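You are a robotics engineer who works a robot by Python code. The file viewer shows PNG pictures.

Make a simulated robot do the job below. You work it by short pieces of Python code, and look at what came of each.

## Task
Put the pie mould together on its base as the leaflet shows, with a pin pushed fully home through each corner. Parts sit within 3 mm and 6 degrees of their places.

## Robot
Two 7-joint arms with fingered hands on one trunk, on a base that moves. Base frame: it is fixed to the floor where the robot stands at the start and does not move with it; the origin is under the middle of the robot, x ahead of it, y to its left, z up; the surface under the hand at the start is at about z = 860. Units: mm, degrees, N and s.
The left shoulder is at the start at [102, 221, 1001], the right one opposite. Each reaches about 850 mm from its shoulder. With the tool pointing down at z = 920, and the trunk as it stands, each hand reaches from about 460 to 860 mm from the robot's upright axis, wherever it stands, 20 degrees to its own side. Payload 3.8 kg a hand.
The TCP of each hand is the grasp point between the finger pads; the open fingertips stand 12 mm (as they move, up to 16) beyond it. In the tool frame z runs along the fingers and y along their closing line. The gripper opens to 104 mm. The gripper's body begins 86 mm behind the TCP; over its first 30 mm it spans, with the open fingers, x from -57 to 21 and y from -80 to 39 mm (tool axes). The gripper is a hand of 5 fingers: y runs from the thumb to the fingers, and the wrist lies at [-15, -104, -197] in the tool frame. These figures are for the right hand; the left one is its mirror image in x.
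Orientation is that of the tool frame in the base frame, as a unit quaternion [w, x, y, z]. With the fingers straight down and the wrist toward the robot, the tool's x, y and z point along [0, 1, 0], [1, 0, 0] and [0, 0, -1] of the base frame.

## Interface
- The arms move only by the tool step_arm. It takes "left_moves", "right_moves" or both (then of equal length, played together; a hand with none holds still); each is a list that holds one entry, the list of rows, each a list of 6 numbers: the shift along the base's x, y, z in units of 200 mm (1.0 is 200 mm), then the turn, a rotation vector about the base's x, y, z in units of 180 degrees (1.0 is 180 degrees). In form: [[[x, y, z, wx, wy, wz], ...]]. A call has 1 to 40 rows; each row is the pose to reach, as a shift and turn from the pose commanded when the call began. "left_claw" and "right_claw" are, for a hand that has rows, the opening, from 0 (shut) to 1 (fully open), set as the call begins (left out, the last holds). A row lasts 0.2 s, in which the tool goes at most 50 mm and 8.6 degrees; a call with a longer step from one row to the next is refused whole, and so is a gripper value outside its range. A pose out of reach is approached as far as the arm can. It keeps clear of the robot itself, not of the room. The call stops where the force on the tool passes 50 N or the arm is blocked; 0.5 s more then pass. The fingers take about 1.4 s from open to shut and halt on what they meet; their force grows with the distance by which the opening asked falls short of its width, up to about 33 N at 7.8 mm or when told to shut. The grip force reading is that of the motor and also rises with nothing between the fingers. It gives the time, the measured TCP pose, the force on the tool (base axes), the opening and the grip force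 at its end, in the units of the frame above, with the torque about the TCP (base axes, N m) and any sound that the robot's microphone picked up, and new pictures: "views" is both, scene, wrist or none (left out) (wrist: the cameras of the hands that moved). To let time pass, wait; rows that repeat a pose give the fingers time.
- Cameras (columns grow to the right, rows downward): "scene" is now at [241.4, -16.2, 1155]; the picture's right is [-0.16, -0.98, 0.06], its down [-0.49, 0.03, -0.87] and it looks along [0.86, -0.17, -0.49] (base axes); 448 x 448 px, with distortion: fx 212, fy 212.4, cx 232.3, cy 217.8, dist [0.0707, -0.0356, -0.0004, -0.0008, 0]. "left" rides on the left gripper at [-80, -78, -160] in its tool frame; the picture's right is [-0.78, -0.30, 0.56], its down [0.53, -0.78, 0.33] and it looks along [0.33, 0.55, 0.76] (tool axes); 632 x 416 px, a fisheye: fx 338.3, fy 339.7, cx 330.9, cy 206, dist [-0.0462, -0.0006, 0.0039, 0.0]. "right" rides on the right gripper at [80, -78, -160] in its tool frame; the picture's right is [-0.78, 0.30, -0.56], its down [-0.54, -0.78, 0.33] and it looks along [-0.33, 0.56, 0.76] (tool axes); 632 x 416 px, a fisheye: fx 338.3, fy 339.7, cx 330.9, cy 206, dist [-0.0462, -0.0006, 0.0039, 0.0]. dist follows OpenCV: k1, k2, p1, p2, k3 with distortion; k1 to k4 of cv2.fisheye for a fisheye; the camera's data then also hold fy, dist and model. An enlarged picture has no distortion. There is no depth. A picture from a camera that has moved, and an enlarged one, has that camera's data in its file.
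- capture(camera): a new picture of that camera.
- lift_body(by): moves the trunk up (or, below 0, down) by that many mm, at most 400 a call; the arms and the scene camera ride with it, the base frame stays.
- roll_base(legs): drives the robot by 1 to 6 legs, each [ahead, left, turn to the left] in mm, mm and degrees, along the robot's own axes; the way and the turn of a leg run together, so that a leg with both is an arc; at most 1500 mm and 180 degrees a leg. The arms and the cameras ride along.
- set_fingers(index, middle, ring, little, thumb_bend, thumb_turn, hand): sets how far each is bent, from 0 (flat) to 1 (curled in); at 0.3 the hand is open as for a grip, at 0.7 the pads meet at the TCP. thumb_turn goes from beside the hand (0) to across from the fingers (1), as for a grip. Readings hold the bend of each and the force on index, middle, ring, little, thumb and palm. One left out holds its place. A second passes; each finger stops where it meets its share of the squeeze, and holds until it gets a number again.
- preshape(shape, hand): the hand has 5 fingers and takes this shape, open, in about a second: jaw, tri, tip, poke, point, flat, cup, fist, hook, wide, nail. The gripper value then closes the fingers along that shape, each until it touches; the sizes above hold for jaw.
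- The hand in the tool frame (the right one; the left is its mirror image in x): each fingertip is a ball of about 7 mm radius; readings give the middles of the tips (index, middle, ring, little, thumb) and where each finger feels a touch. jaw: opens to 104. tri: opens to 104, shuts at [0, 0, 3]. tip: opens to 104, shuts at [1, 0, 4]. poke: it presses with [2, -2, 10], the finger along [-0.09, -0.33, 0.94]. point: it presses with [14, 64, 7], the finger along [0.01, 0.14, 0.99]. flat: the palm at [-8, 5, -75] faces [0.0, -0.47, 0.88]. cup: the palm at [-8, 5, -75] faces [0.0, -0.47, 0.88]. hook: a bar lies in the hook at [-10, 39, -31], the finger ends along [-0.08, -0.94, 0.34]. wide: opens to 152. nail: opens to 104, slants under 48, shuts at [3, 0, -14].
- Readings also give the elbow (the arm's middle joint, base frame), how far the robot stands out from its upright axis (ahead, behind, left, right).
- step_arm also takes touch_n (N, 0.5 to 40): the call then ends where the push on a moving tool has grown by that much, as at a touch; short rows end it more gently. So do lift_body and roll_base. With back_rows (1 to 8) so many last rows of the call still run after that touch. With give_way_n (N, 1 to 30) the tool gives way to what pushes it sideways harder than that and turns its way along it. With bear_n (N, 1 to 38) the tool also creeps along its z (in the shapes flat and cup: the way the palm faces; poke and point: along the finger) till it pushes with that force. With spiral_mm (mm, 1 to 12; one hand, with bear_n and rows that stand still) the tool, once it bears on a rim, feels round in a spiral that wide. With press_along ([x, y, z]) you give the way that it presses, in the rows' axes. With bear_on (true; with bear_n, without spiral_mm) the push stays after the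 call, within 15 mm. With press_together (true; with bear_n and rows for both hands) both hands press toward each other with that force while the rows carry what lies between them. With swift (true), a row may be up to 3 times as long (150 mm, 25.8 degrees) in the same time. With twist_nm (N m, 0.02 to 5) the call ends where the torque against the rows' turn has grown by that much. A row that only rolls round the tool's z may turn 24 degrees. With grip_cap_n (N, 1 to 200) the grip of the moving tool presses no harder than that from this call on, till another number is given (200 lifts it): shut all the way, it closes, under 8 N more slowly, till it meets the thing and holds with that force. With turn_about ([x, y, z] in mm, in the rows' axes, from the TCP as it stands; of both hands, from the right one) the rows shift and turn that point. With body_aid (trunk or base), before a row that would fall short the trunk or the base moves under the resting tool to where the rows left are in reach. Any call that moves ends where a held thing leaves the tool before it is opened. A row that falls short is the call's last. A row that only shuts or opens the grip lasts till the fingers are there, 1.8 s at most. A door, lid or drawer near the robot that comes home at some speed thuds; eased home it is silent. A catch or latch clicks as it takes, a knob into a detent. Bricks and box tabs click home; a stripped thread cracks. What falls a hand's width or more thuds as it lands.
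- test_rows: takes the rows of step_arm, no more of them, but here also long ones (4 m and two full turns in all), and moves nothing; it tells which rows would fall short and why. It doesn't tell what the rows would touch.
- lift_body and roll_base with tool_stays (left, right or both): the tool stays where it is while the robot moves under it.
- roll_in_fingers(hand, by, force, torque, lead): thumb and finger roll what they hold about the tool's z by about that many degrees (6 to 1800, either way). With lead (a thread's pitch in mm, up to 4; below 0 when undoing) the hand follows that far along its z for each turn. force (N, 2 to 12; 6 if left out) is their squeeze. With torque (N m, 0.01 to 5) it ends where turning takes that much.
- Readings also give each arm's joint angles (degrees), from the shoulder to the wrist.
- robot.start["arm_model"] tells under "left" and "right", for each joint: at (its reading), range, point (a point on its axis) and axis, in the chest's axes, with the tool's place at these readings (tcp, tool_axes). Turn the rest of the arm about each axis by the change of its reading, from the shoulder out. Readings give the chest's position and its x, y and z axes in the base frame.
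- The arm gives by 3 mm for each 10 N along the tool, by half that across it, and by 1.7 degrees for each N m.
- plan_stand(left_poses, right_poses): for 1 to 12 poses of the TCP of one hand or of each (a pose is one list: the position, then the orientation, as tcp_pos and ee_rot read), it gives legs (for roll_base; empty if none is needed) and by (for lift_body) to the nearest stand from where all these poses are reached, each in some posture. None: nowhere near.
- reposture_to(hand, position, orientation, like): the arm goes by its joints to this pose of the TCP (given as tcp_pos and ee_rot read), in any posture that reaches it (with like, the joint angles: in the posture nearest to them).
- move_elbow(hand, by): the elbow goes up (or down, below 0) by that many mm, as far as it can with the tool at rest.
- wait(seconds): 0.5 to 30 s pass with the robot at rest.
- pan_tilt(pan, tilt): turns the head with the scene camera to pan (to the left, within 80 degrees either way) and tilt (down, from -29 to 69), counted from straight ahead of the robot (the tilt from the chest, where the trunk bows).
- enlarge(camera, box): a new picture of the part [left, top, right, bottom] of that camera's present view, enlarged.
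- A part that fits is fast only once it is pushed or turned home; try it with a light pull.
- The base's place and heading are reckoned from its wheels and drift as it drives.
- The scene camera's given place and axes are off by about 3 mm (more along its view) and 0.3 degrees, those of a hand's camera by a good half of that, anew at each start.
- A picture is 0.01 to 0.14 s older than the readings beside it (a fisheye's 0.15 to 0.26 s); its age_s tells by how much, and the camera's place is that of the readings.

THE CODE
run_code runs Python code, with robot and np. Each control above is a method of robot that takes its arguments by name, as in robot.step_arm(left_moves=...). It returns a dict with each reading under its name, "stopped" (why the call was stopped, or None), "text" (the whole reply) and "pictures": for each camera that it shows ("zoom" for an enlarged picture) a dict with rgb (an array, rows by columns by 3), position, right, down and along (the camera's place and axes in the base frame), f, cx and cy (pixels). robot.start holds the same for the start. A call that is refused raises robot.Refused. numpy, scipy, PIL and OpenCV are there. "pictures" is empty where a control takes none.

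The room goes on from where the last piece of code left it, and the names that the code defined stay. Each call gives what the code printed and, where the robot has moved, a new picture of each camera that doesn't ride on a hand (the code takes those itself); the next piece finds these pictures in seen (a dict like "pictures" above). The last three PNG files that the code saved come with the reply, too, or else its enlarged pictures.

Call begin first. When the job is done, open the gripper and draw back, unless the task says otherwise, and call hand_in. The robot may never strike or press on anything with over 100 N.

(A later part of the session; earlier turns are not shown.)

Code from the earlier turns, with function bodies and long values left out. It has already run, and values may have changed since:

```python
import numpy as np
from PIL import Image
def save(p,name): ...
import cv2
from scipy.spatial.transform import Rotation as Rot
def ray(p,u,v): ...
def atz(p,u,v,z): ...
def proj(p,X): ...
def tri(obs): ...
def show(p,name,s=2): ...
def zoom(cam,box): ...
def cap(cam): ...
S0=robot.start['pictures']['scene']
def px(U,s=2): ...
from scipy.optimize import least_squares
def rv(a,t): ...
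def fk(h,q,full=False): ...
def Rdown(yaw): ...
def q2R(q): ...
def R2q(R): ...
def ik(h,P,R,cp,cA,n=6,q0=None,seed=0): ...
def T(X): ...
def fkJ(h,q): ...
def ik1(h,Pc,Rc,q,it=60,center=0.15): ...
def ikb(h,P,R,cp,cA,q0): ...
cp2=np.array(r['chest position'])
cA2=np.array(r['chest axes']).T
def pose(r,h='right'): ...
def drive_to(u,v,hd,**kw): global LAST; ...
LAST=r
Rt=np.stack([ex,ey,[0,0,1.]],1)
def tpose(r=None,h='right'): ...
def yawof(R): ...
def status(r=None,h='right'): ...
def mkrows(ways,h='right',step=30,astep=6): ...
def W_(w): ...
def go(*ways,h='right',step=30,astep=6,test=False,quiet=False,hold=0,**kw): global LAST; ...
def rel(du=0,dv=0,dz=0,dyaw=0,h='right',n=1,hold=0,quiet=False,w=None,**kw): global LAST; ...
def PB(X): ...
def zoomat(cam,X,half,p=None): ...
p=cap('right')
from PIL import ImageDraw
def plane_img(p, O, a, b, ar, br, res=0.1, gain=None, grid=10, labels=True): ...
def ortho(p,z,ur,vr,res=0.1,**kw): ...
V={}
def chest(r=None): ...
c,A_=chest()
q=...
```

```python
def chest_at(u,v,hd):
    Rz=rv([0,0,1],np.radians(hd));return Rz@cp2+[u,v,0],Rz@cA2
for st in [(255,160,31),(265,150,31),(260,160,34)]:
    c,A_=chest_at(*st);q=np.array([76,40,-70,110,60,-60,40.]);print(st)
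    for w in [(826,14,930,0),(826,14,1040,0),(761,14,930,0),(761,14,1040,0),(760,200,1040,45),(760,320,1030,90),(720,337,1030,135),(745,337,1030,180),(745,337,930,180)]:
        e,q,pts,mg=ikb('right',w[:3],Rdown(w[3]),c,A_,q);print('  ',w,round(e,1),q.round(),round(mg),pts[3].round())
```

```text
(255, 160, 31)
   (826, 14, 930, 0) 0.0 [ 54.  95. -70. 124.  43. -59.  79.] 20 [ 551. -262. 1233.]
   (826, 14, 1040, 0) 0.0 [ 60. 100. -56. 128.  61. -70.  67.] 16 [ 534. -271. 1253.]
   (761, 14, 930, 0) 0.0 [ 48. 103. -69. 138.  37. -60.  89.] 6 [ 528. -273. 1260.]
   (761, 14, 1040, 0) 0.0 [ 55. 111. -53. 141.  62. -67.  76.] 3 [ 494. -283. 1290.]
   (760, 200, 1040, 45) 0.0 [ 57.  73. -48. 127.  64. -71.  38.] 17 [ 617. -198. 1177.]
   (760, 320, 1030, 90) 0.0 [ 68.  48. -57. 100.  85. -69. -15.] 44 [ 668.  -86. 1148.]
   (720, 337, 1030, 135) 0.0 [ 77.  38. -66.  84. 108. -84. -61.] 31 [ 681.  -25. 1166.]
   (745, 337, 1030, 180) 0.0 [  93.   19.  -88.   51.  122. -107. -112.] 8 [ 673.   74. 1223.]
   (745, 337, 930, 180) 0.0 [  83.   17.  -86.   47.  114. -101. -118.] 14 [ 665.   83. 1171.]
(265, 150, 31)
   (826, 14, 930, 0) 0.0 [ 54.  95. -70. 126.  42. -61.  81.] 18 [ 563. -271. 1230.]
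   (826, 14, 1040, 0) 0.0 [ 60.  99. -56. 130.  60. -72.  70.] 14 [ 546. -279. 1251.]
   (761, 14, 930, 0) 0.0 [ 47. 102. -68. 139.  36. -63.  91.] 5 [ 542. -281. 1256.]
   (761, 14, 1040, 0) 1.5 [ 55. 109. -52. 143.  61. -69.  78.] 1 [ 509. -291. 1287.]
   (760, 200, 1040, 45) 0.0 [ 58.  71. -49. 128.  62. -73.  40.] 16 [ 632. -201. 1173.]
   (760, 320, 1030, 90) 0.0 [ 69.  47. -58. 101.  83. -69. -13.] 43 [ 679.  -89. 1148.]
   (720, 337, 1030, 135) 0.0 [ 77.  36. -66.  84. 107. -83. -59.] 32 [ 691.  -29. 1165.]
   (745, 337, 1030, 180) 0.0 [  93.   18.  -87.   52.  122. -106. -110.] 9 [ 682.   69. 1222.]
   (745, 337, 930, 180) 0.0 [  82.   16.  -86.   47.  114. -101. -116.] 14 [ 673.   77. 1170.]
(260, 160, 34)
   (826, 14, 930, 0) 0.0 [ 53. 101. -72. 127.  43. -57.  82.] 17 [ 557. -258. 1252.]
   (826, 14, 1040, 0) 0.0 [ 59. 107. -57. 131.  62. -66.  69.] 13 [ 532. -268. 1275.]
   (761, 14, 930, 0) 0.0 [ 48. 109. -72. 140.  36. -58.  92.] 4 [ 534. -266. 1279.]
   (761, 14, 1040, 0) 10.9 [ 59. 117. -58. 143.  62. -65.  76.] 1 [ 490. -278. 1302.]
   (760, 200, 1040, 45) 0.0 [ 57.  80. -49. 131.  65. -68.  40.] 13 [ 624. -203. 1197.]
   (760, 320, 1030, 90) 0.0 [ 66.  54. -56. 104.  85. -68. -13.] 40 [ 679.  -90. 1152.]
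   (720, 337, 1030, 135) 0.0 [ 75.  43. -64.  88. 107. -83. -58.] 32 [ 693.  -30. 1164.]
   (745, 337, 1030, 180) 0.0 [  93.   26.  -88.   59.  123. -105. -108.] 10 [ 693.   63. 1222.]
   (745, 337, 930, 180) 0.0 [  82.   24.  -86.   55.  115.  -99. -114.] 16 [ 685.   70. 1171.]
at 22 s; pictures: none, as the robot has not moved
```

```python
print('leaflet top left',T(tri([(S0,249,109),(p,*px((1128,278)))])[0]))
go((715,260,1130,45))
drive_to(258,152,31)
status()
LAST=robot.move_elbow(hand='right',by=-180);status()
```

```text
leaflet top left [1036.97  171.37 1123.1 ]
P [ 716.36  258.54 1130.5 ] yaw 44.96 zax [ -0.18   0.27 -57.3 ] F [-0.32 -0.01  0.2 ] M [-0.    0.01 -0.04] w 103.5 gf 0.1 stop None
   q [-35.3, 128.3, 51.1, 119.4, 89.6, -53.5, 50.9] elb [ 594.06 -145.13 1372.7 ] ff [0.0, 0.0, 0.0, 0.0, 0.0, 0.0]
stand [258.26 151.35] 31.31752958339728 None
P [ 738.9   273.58 1130.9 ] yaw 46.29 zax [ -0.31   0.18 -57.3 ] F [-0.32 -0.01 -0.1 ] M [0.01 0.01 0.  ] w 103.5 gf 0.1 stop None
   q [-35.2, 128.4, 51.1, 119.4, 89.6, -53.5, 51.2] elb [ 626.86 -136.89 1373.4 ] ff [0.0, 0.1, 0.0, 0.0, 0.0, 0.0]
P [ 737.03  272.88 1130.9 ] yaw 46.20 zax [ -0.09   0.14 -57.3 ] F [-0.08  0.5  -0.3 ] M [ 0.01  0.   -0.01] w 103.5 gf 0.0 stop None
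   q [-62.1, 121.4, 81.4, 119.4, 79.7, -68.7, 49.5] elb [ 658.3  -140.29 1293.2 ] ff [0.0, 0.0, 0.0, 0.0, 0.1, 0.1]
at 26 s; pictures: scene
```

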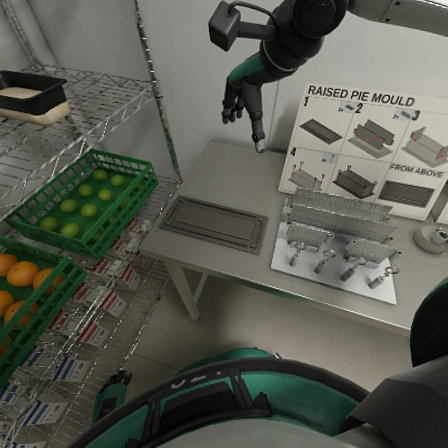

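```python
c,A_=chest();qa=np.array(LAST['right_joint angles'])
e,qb,pts,mg=ikb('right',(735,260,1130),Rdown(46),c,A_,[70,70,-55,125,70,-75,38]);print(e,qb)
for s in np.linspace(0,1,9):
    P,A,J,pts=fkJ('right',qa+(qb-qa)*s);print(round(s,2),(A_@P+c).round(),'elb',(A_@pts[3]+c).round(),'wr',(A_@pts[5]+c).round(),'cam',(A_@(P+A@[80,-78,-160])+c).round())
```

```text
2.31335954426011e-13 [ 90.71  59.4  -68.65 121.35  71.78 -81.02  46.  ]
0.0 [ 736.  272. 1132.] elb [ 656. -141. 1295.] wr [ 676.  185. 1329.] cam [ 625.  270. 1292.]
0.12 [ 794.  192. 1148.] elb [ 623. -188. 1314.] wr [ 703.  131. 1343.] cam [ 674.  221. 1298.]
0.25 [ 826.  119. 1155.] elb [ 593. -227. 1305.] wr [ 723.   72. 1348.] cam [ 710.  167. 1305.]
0.38 [ 836.   73. 1147.] elb [ 572. -253. 1276.] wr [ 735.   26. 1341.] cam [ 732.  124. 1303.]
0.5 [ 833.   68. 1128.] elb [ 569. -261. 1237.] wr [ 742.    6. 1323.] cam [ 739.  108. 1295.]
0.62 [ 820.  101. 1114.] elb [ 584. -248. 1203.] wr [ 743.   20. 1308.] cam [ 733.  123. 1287.]
0.75 [ 797.  157. 1111.] elb [ 611. -219. 1186.] wr [ 735.   62. 1304.] cam [ 711.  163. 1286.]
0.88 [ 766.  216. 1119.] elb [ 642. -180. 1194.] wr [ 711.  119. 1313.] cam [ 672.  214. 1290.]
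1.0 [ 735.  260. 1130.] elb [ 665. -139. 1228.] wr [ 673.  175. 1327.] cam [ 623.  260. 1290.]
at 26 s; pictures: none, as the robot has not moved
```

```python
try:
    LAST=robot.reposture_to(hand='right',position=[float(x) for x in PB((735,260,1130))],orientation=R2q(Rt@Rdown(46)),like=[float(x) for x in qb]);status()
    go((790,330,1000,90),(720,337,1030,135),(720,337,1030,170),(745,337,1030,180),(745,337,930,180),test=True)
except robot.Refused as e: print('refused',e)
```

```text
P [ 734.79  260.7  1129.4 ] yaw 45.78 zax [  0.05   0.22 -57.3 ] F [0.38 0.68 0.3 ] M [-0.    0.03  0.04] w 103.5 gf 0.1 stop None
   q [87.9, 59.0, -65.0, 121.8, 70.9, -82.7, 45.9] elb [ 668.93 -137.02 1217.  ] ff [0.0, 0.0, 0.0, 0.0, 0.0, 0.0]
every row is in reach
right fingertips at the last pose, as now bent (base frame): [[760.0, 66.0, 927.0], [765.0, 82.0, 926.0], [770.0, 98.0, 930.0], [778.0, 111.0, 950.0], [871.0, 30.0, 929.0]]
at 31 s; pictures: scene
```

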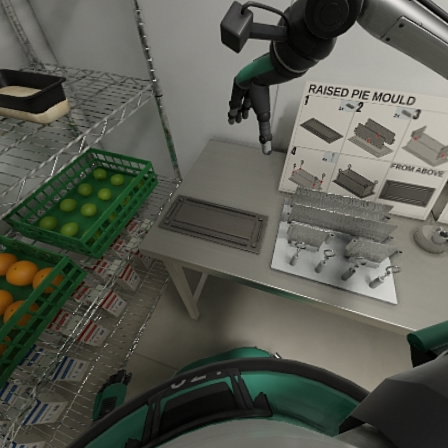

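```python
PADS={'fr':(656,210),'br':(750,209),'fl':(659,464),'bl':(753,463)}
def sheet(ims,cols):
    w=max(i.width for i in ims);h=max(i.height for i in ims);rows=(len(ims)+cols-1)//cols
    S=Image.new('RGB',(w*cols,h*rows))
    for k,i in enumerate(ims): S.paste(i,((k%cols)*w,(k//cols)*h))
    return S
def rest(t=0.5):
    global LAST
    LAST=robot.wait(seconds=t);return LAST
def padviews(tag):
    rest();p=cap('right');V[tag]=p
    for k,(u,v) in PADS.items(): V[tag+k]=zoomat('right',(u,v,868),45,p)
go((720,260,1000,25));padviews('s1')
go((790,340,1000,90));padviews('s2')
go((720,337,1010,135),(715,400,1000,175));padviews('s3')
sheet([Image.fromarray(V[t]['rgb']) for t in ['s1','s2','s3']],2).save('z0.png')
sheet([ortho(V[t+k],868,(u-15,u+15),(v-15,v+15),0.1,grid=5) for t in ['s1','s2','s3'] for k,(u,v) in PADS.items()],4).save('z1.png')
```

```text
P [ 720.48  258.39 1001.3 ] yaw 25.01 zax [ -0.04  -0.11 -57.3 ] F [ 0.31 -0.53 -0.1 ] M [-0.01 -0.01  0.  ] w 103.5 gf 0.0 stop None
   q [76.0, 56.0, -76.6, 127.9, 45.5, -85.9, 76.1] elb [ 667.15 -124.11 1176.6 ] ff [0.1, 0.0, 0.0, 0.0, 0.0, 0.1]
P [790.25 341.33 998.7 ] yaw 90.21 zax [ -0.11  -0.02 -57.3 ] F [-0.05  0.41  0.3 ] M [-0.04  0.01  0.02] w 103.5 gf 0.1 stop None
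   q [78.1, 44.4, -73.5, 88.4, 90.8, -59.9, -20.1] elb [ 682.11  -65.86 1174.4 ] ff [0.1, 0.0, 0.0, 0.0, 0.1, 0.1]
P [715.23 399.77 999.8 ] yaw 175.14 zax [  0.02   0.41 -57.3 ] F [ 0.62 -0.51 -1.  ] M [0.01 0.   0.01] w 103.5 gf 0.1 stop None
   q [84.5, 5.6, -72.8, 39.3, 107.1, -105.3, -106.5] elb [ 646.67  127.62 1190.5 ] ff [0.0, 0.0, 0.1, 0.0, 0.1, 0.0]
at 40 s; pictures: scene, z0.png, z1.png
```

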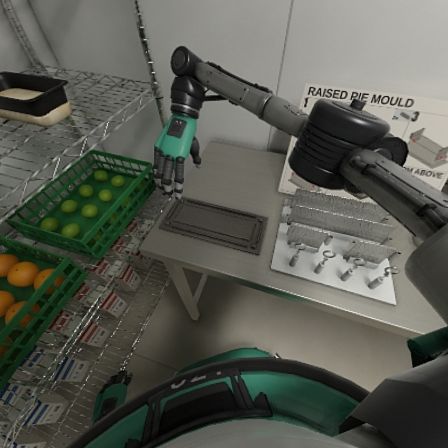

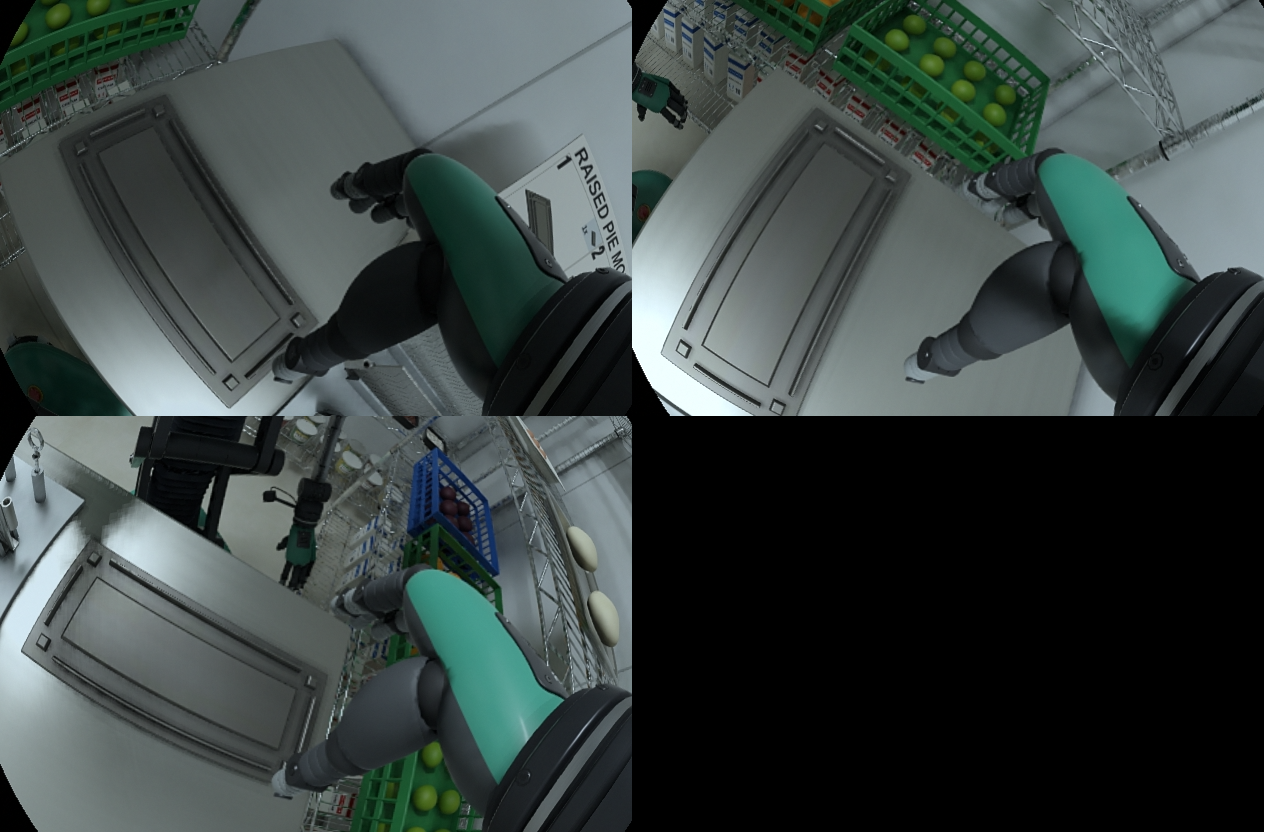

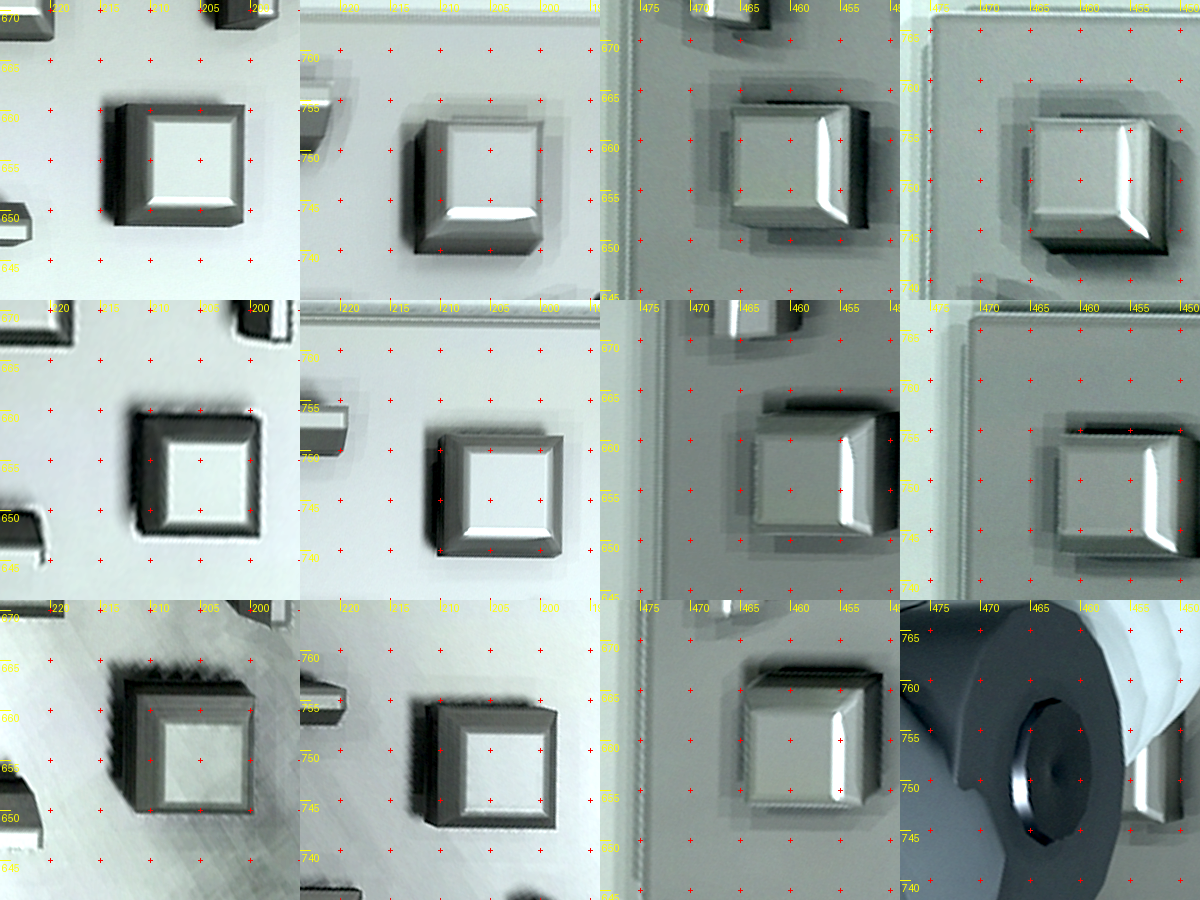

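```python
def tile2uv(p,cen,xy,z,half=15,res=0.1):
    X=np.array([cen[0]+half-xy[1]*res,cen[1]+half-xy[0]*res,z]);return proj(p,PB(X))[0]
C={'s1':{'fr':(192,161.5),'br':(192,167.5),'fl':(178,159),'bl':(176,165.5)},
's2':{'fr':(207,181.5),'br':(208,187),'fl':(199.5,178.5),'bl':(203,189.5)},
's3':{'fr':(204,163),'br':(206,173),'fl':(191.5,157)}}
OBS=[(V[t+k],k,tile2uv(V[t+k],PADS[k],xy,868)) for t in C for k,xy in C[t].items()]
def corr(p,x):
    Rc=np.stack([p['right'],p['down'],p['along']],1).astype(float);q=dict(p)
    U_,_,Vt=np.linalg.svd(Rc);Rc=U_@Vt
    q['position']=np.array(p['position'])+Rc@x[:3];R2=Rc@Rot.from_rotvec(np.radians(x[3:6])).as_matrix()
    q['right'],q['down'],q['along']=R2.T;return q
SG={'fr':(-1,-1),'br':(1,-1),'fl':(-1,1),'bl':(1,1)}
def padpos(b,k):
    return np.array([b[0],b[1],b[2]])+rv([0,0,1],np.radians(b[3]))@np.array([SG[k][0]*b[4]/2,SG[k][1]*b[5]/2,0])
def res_obs(p,X,uv):
    d=np.linalg.norm(PB(X)-p['position']);return (proj(p,PB(X))[0]-uv)/p['f']*d
def f(x):
    out=[x[:3]/1.5*0.25,x[3:6]/0.2*0.25]
    for p_,k,uv in OBS: out.append(res_obs(corr(p_,x[:6]),padpos(x[6:],k),uv))
    return np.concatenate(out)
s=least_squares(f,np.r_[np.zeros(6),702,333,868,0,93,255]);print(s.x,'\n',s.fun[6:].reshape(-1,2).T)
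print(np.sqrt(np.diag(np.linalg.inv(s.jac.T@s.jac)))*0.25)
print(repr(V['s1']['right']),V['s1']['right'].tolist())
```

```text
[  2.05  -2.21   2.37   0.26   0.11  -0.08 702.87 332.17 885.47  -0.54  87.74 240.28] 
 [[-0.1  -0.28 -0.11 -0.07  0.06 -0.07  0.28  0.38  0.18 -0.11 -0.05]
 [-0.35 -0.05 -0.11  0.54  0.16  0.19 -0.08 -0.11 -0.05  0.02 -0.4 ]]
[0.93 0.77 1.21 0.13 0.1  0.15 0.07 0.08 1.78 0.17 0.36 0.96]
array([ 0.36, -0.75,  0.56]) [0.3556, -0.7498, 0.558]
at 40 s; pictures: none, as the robot has not moved
```

```python
for p_,k,uv in OBS: print(k,T(p_['position']),uv,T(atz(p_,*uv,868)),T(atz(p_,*uv,885)),p_['f'])
for k in PADS:
    X,e=tri([(p_,*uv) for p_,kk,uv in OBS if kk==k]);print(k,T(X),e)
```

```text
fr [ 616.2   299.77 1161.3 ] [358.02 343.19] [654.85 205.83 868.  ] [652.61 211.27 885.  ] 1478.2
br [ 616.2   299.77 1161.3 ] [336.05 318.77] [748.21 204.83 868.  ] [740.56 210.33 885.  ] 2015.1
fl [ 616.2   299.77 1161.3 ] [387.61 360.61] [658.1  461.22 868.  ] [655.67 451.86 885.  ] 962.9
bl [ 616.2   299.77 1161.3 ] [362.13 363.55] [751.41 460.42 868.  ] [743.57 451.11 885.  ] 1434.7
fr [ 707.91  263.36 1159.5 ] [298.57 107.28] [652.82 204.29 868.  ] [656.04 207.74 885.  ] 353.7
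br [ 707.91  263.36 1159.5 ] [293.21 481.21] [746.27 203.2  868.  ] [744.04 206.71 885.  ] 1128.1
fl [ 707.91  263.36 1159.5 ] [321.61 352.52] [656.15 459.05 868.  ] [659.16 447.64 885.  ] 1723.0
bl [ 707.91  263.36 1159.5 ] [293.04 333.53] [749.05 457.71 868.  ] [746.65 446.38 885.  ] 2206.9
fr [ 784.49  311.89 1159.6 ] [356.61 331.51] [654.72 204.62 868.  ] [662.28 210.88 885.  ] 1091.5
br [ 784.49  311.89 1159.6 ] [368.35 280.5 ] [747.7  203.41 868.  ] [749.85 209.74 885.  ] 797.0
fl [ 784.49  311.89 1159.6 ] [296.78 290.94] [658.3  459.85 868.  ] [665.66 451.23 885.  ] 2245.4
fr [654.19 204.99 868.32] [1.1, 1.41, 0.69]
br [747.3  204.04 868.73] [1.19, 1.31, 0.6]
fl [657.34 460.36 867.46] [1.26, 1.57, 0.67]
bl [749.08 457.05 871.4 ] [1.39, 1.39]
at 40 s; pictures: none, as the robot has not moved
```

```python
PADS={'fr':(654,205),'br':(747,204),'fl':(657,460),'bl':(750,459)}
PADS0={'fr':(656,210),'br':(750,209),'fl':(659,464),'bl':(753,463)}
go((670,300,1050,170));padviews('s4')
go((700,300,1050,100),(800,400,1020,60));padviews('s5')
go((700,300,1080,45),(720,130,1100,35));padviews('s6')
sheet([ortho(V[t+k],868,(u-15,u+15),(v-15,v+15),0.1,grid=5) for t in ['s4','s5','s6'] for k,(u,v) in PADS.items()],4).save('z1.png')
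```

```text
P [ 670.76  300.52 1049.5 ] yaw 169.80 zax [ -0.16  -0.01 -57.3 ] F [ 1.15 -0.21  0.2 ] M [ 0.01  0.06 -0.01] w 103.5 gf 0.1 stop None
   q [82.0, 34.3, -70.0, 85.4, 116.8, -100.2, -83.0] elb [ 685.99  -17.34 1180.  ] ff [0.1, 0.0, 0.0, 0.0, 0.0, 0.0]
P [ 799.14  397.83 1020.8 ] yaw 60.05 zax [ -0.23   0.02 -57.3 ] F [-0.19 -0.07  0.  ] M [-0.01 -0.01 -0.03] w 103.5 gf 0.1 stop None
   q [83.9, 35.2, -77.9, 87.6, 67.0, -61.8, 25.0] elb [ 686.34  -16.57 1187.5 ] ff [0.1, 0.0, 0.0, 0.0, 0.0, 0.1]
P [ 719.27  133.27 1101.2 ] yaw 35.10 zax [ -0.01   0.36 -57.3 ] F [-0.56 -0.21  0.5 ] M [-0.01  0.01 -0.01] w 103.5 gf 0.1 stop None
   q [86.9, 88.9, -67.1, 140.0, 74.7, -75.2, 49.4] elb [ 573.95 -256.76 1234.3 ] ff [0.0, 0.0, 0.0, 0.1, 0.0, 0.0]
at 50 s; pictures: scene, z1.png
```

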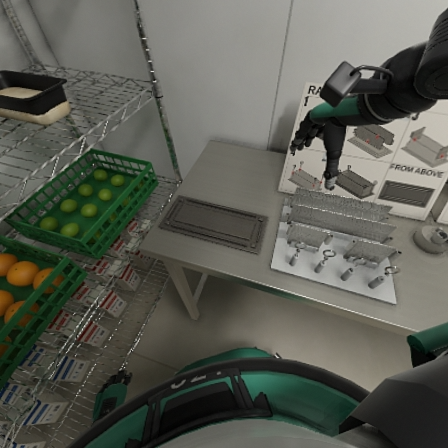

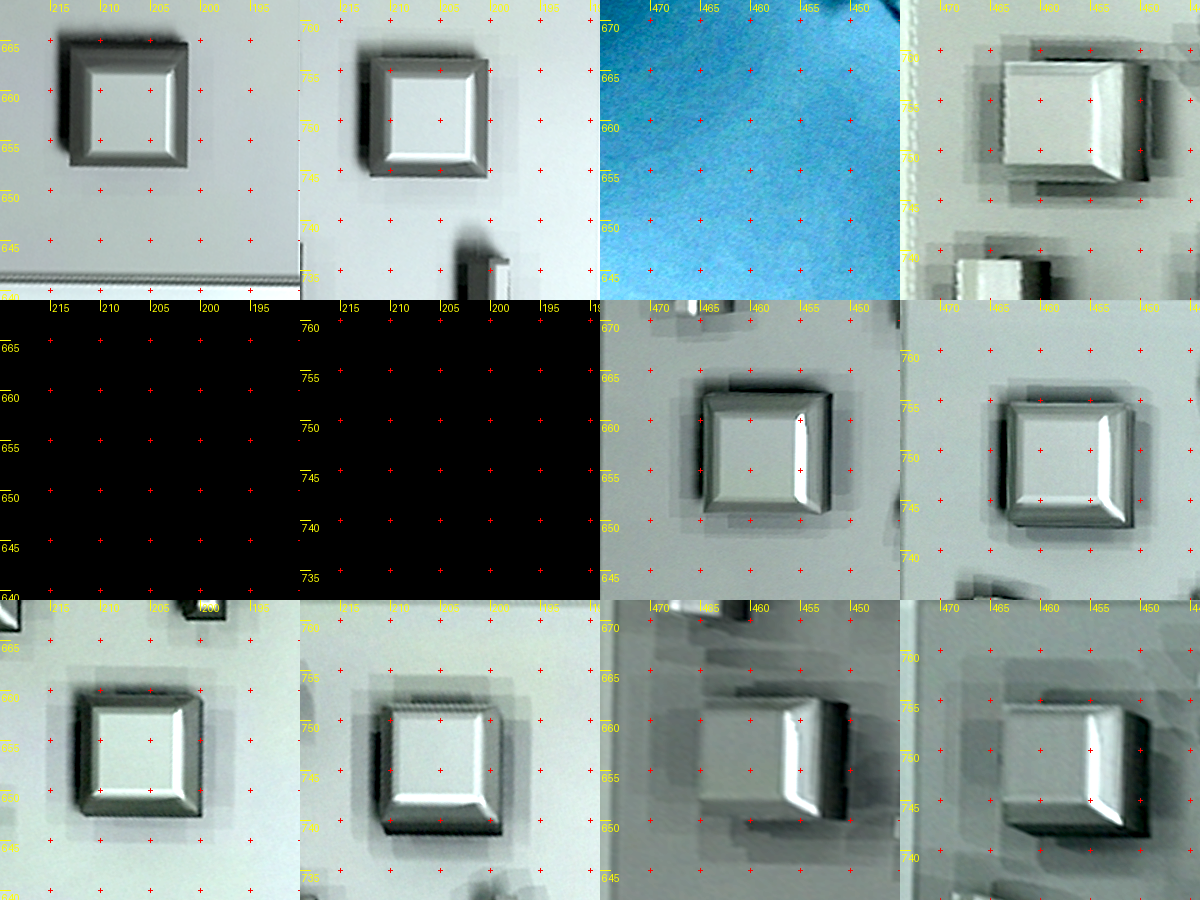

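```python
C2={'s4':{'fr':(130,111),'br':(130,116),'bl':(147.5,121)},'s5':{'fl':(158,157),'bl':(159,158)},
's6':{'fr':(135,153),'br':(136,155),'fl':(143.5,155),'bl':(144,157)}}
OB=[(t,V[t+k],k,tile2uv(V[t+k],PADS0[k],xy,868)) for t in C for k,xy in C[t].items()]+[(t,V[t+k],k,tile2uv(V[t+k],PADS[k],xy,868)) for t in C2 for k,xy in C2[t].items()]
def f(x):
    out=[x[:3]/1.5*0.25,x[3:6]/0.2*0.25]
    for t,p_,k,uv in OB: out.append(res_obs(corr(p_,x[:6]),padpos(x[6:],k),uv))
    return np.concatenate(out)
s=least_squares(f,np.r_[np.zeros(6),702,333,868,0,93,255]);print(s.x)
for o,e in zip(OB,s.fun[6:].reshape(-1,2)): print(o[0],o[2],e,T(atz(corr(o[1],s.x[:6]),*o[3],s.x[8]))-padpos(s.x[6:],o[2]))
print(np.sqrt(np.diag(np.linalg.inv(s.jac.T@s.jac)))*0.25)
```

```text
[  0.     1.76  -0.57   0.64   0.36   0.02 702.82 332.37 874.97  -0.51  91.27 250.43]
s1 fr [-0.    0.68] [0.29 0.39 0.  ]
s1 br [-0.3  0.7] [0.65 0.25 0.  ]
s1 fl [-0.88 -0.  ] [ 0.42 -0.17  0.  ]
s1 bl [-0.67  1.13] [1.07 0.8  0.  ]
s2 fr [ 1.12 -0.  ] [-0.43 -0.12  0.  ]
s2 br [1.19 0.21] [-0.75 -0.05  0.  ]
s2 fl [1.33 0.24] [-0.92 -0.59  0.  ]
s2 bl [ 0.99 -0.03] [-0.81 -0.68  0.  ]
s3 fr [0.05 0.05] [-0.02 -0.04  0.  ]
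s3 br [-0.71 -0.23] [-0.01  0.35  0.  ]
s3 fl [ 0.04 -0.04] [ 0.05 -0.03  0.  ]
s4 fr [-0.39 -1.47] [1.07 0.76 0.  ]
s4 br [-1.05 -1.07] [0.56 0.94 0.  ]
s4 bl [0.97 0.32] [-0.12 -1.04  0.  ]
s5 fl [-0.78  0.57] [0.39 0.46 0.  ]
s5 bl [-0.27  0.77] [0.22 0.72 0.  ]
s6 fr [-0.41 -1.24] [-0.12 -1.09  0.  ]
s6 br [-0.68 -0.73] [ 0.26 -0.87  0.  ]
s6 fl [ 0.5  -0.35] [-0.35 -0.27  0.  ]
s6 bl [-0.21  0.7 ] [0.39 0.63 0.  ]
[0.87 0.53 1.15 0.04 0.04 0.03 0.05 0.05 1.51 0.04 0.1  0.18]
at 50 s; pictures: none, as the robot has not moved
```

```python
a=ortho(V['s4fr'],868,(638,690),(186,238),0.08,grid=5);b=ortho(V['s4br'],868,(718,770),(186,238),0.08,grid=5)
c_=ortho(V['s2br'],868,(714,766),(184,236),0.08,grid=5);d=ortho(V['s1fr'],868,(636,688),(184,236),0.08,grid=5)
sheet([b,c_,a,d],2).save('z0.png')
p=cap('right');show(p,'z1.png')
```

```text
at 50 s; pictures: z0.png, z1.png
```

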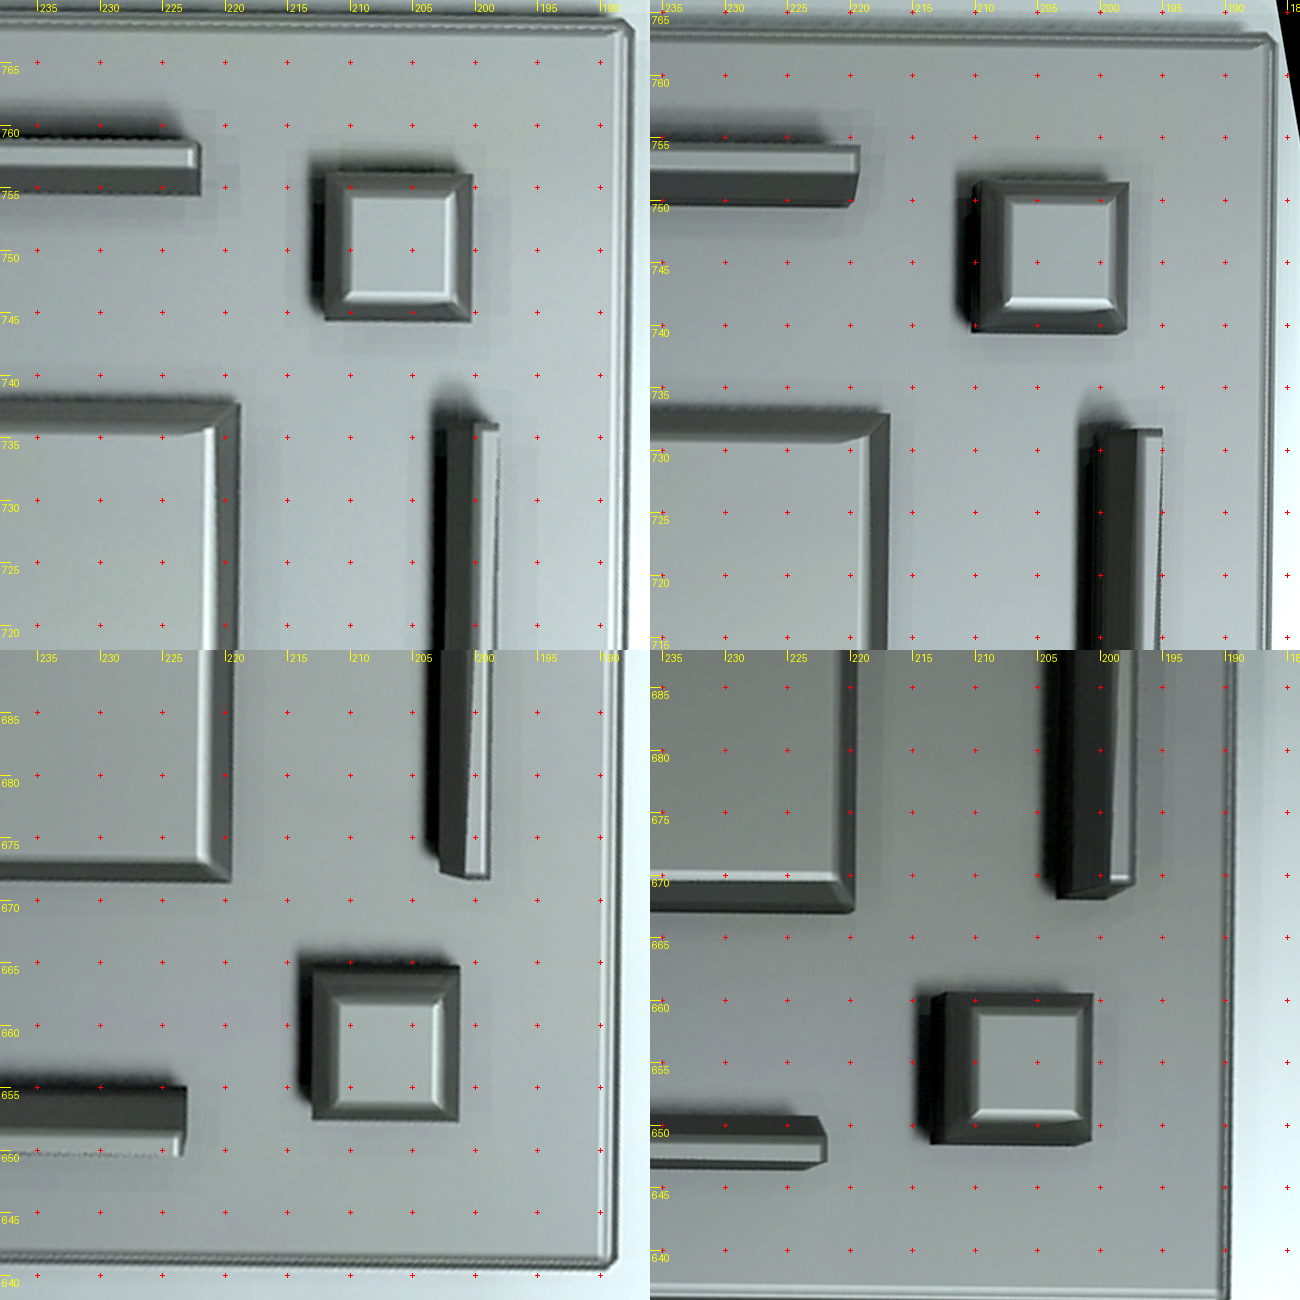

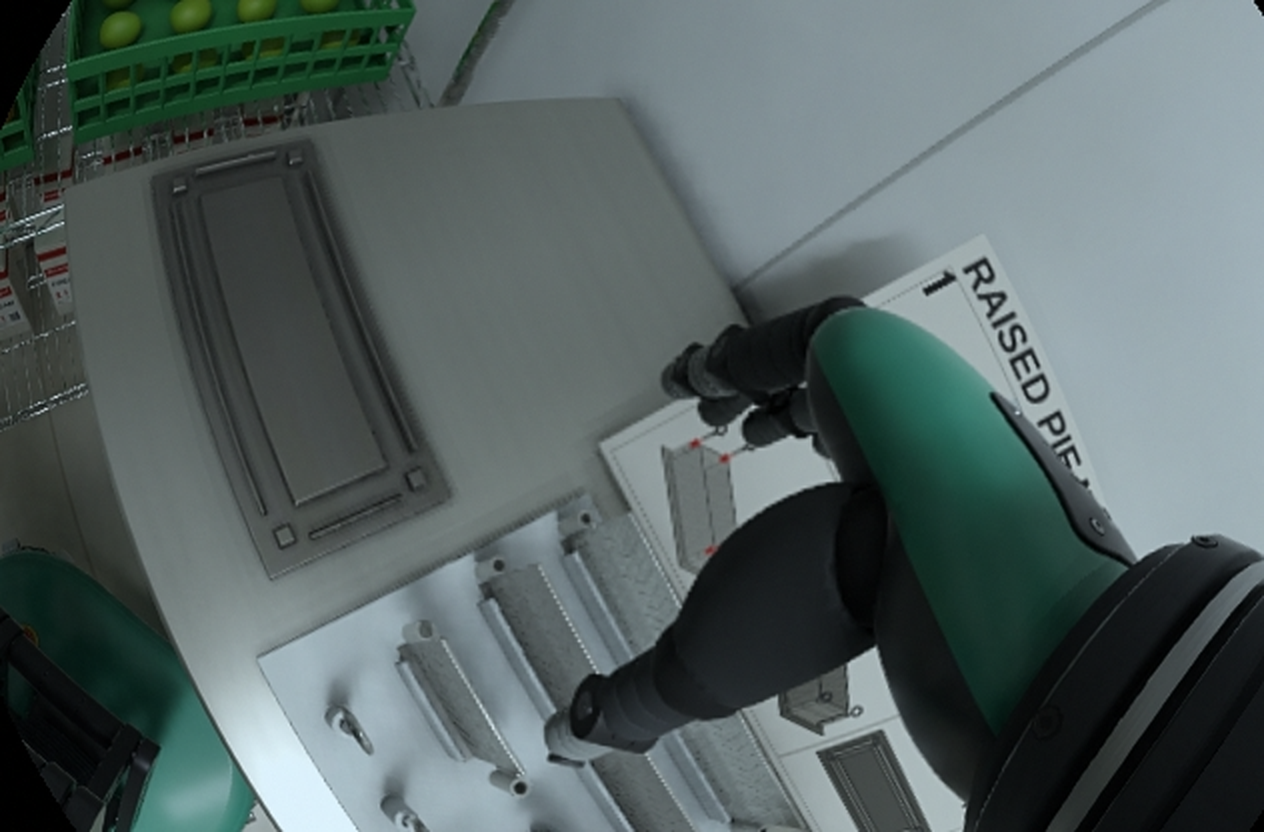

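```python
go((790,60,1060,10),(822,10,1010,0),right_claw=0.35);rest()
print(LAST['right_fingertips'])
p=cap('right');V['r1']=p;show(p,'z0.png')
V['r1a']=zoomat('right',(822,130,910),50,p);V['r1b']=zoomat('right',(757,130,910),55,p);V['r1c']=zoomat('right',(757,-105,915),50,p)
show(V['r1a'],'z1.png');show(V['r1b'],'z2.png')
```

```text
P [ 820.77    8.5  1010.1 ] yaw -0.31 zax [ -0.32  -0.06 -57.3 ] F [ 0.35  0.77 -0.1 ] M [ 0.02 -0.    0.02] w 34.9 gf 0.1 stop None
   q [74.5, 97.9, -75.3, 128.7, 55.0, -69.9, 70.2] elb [ 539.75 -281.67 1234.9 ] ff [0.0, 0.0, 0.0, 0.0, 0.0, 0.0]
[[5.9, 25.1, 3.9], [-11.0, 24.9, 3.4], [-26.9, 25.9, 0.5], [-43.1, 27.9, -12.0], [0.2, -25.9, 3.1]]
at 53 s; pictures: scene, z0.png, z1.png, z2.png
```

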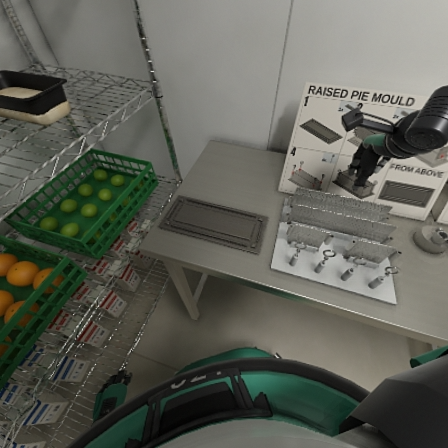

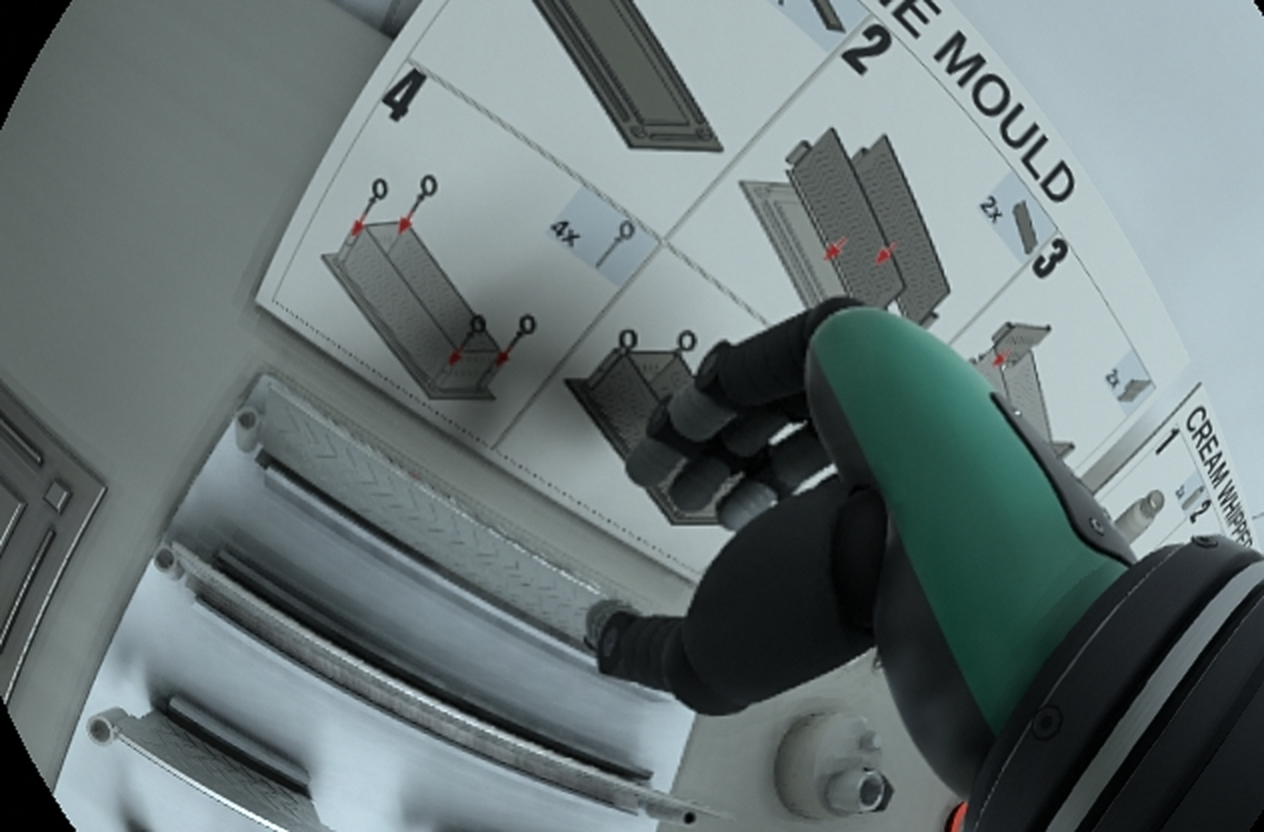

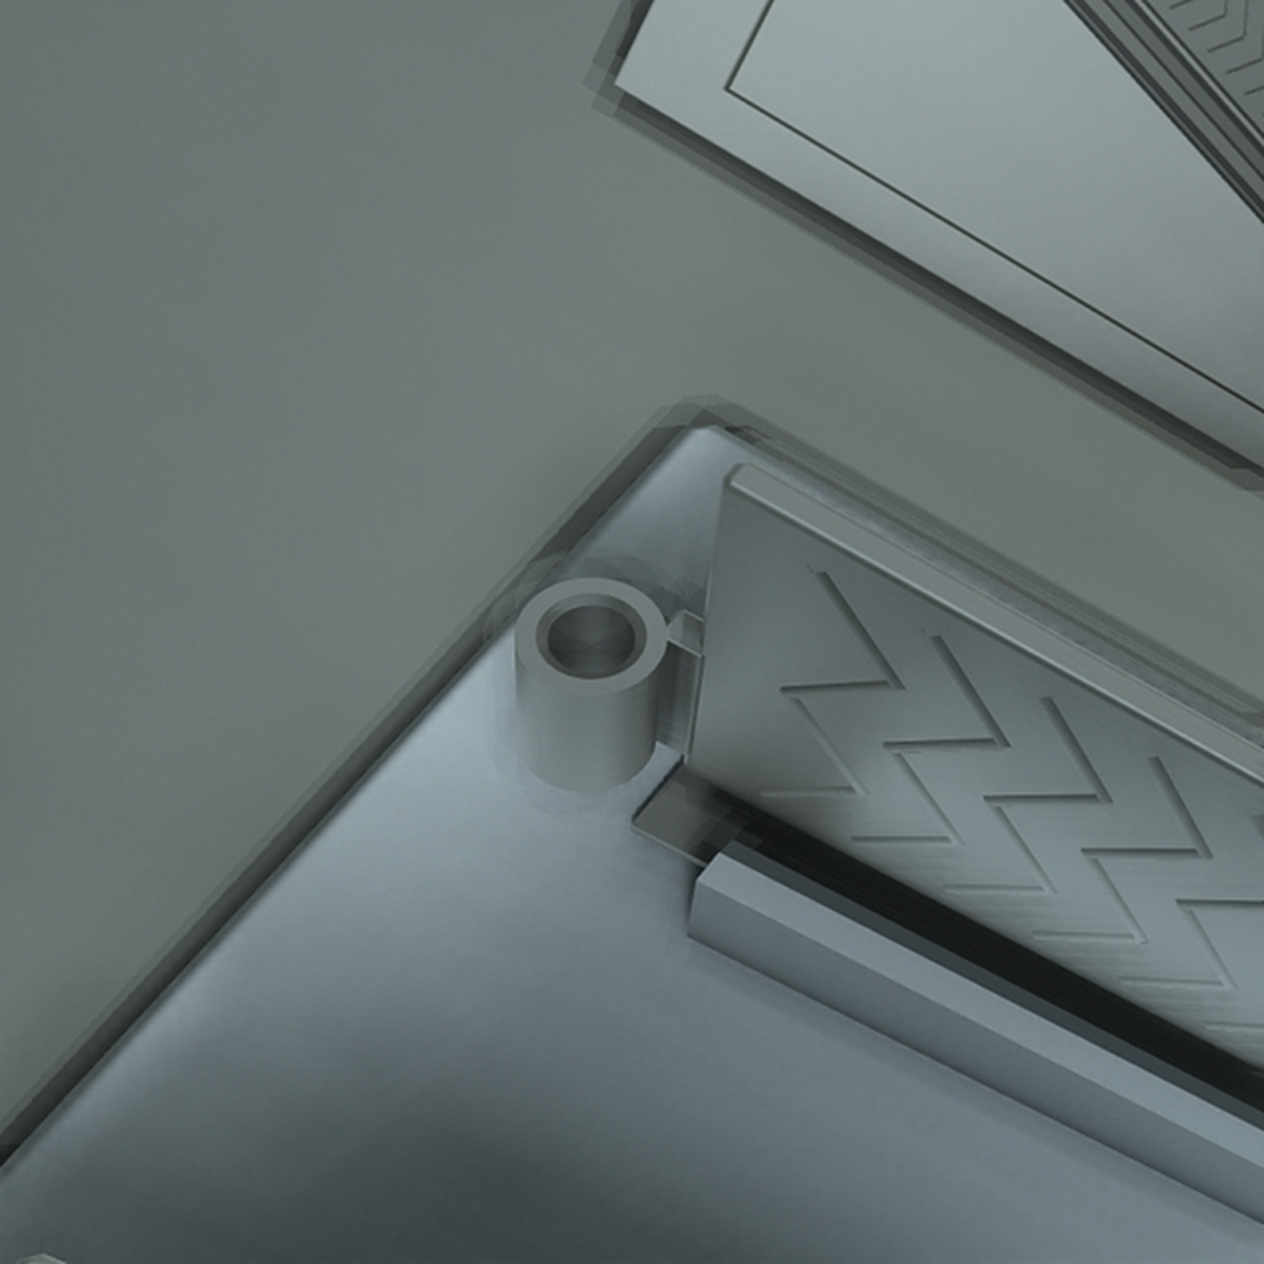

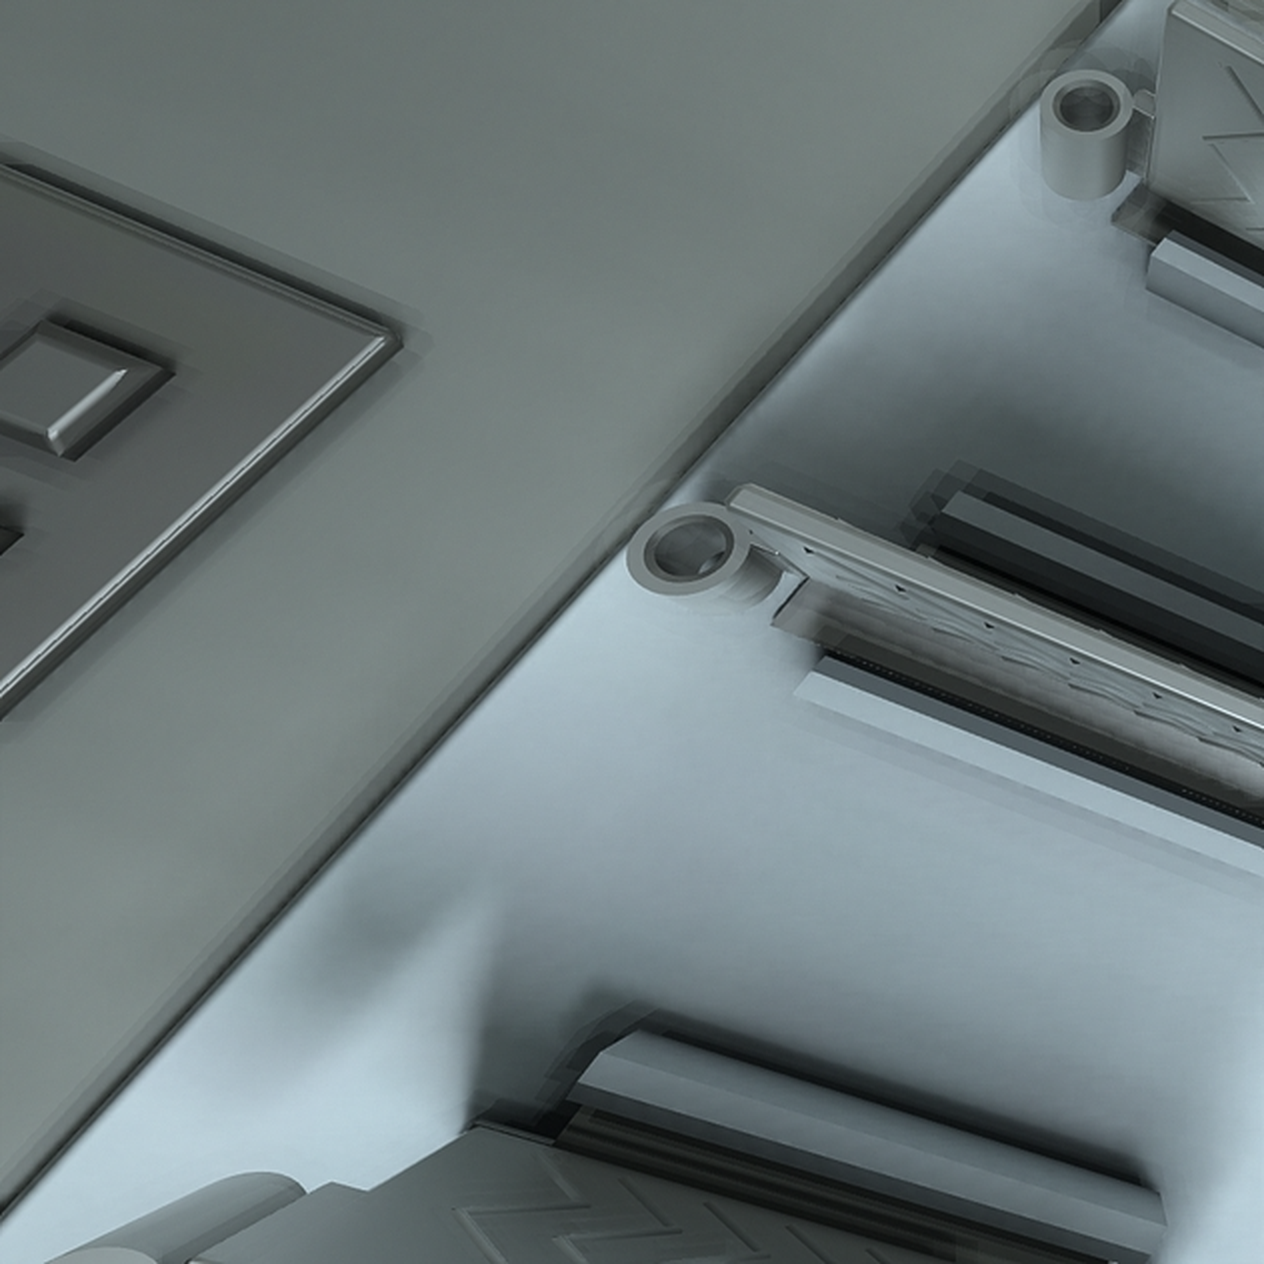

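```python
def A2(key,U,z): return T(atz(V[key],*px(U),z))
print('L2k',A2('r1a',(590,636),904),'L2c',A2('r1a',(734,472),943),'L2 top front edge',A2('r1a',(730,486),943),A2('r1a',(1262,778),943),'flange corner',A2('r1a',(634,820),866))
print('L1k',A2('r1b',(688,548),904),'L1c',A2('r1b',(738,492),943),A2('r1b',(1262,714),943),'pad',A2('r1b',(42,383),868))
show(V['r1c'],'z0.png')
V['sc1']=zoomat('scene',(800,10,930),70);show(V['sc1'],'z1.png')
```

```text
L2k [818.44 138.18 904.  ] L2c [823.37 131.11 943.  ] L2 top front edge [822.27 130.69 943.  ] [822.04  87.48 943.  ] flange corner [815.46 131.72 866.  ]
L1k [752.35 139.12 904.  ] L1c [757.27 131.91 943.  ] [756.44  77.25 943.  ] pad [745.27 207.95 868.  ]
at 53 s; pictures: z0.png, z1.png
```

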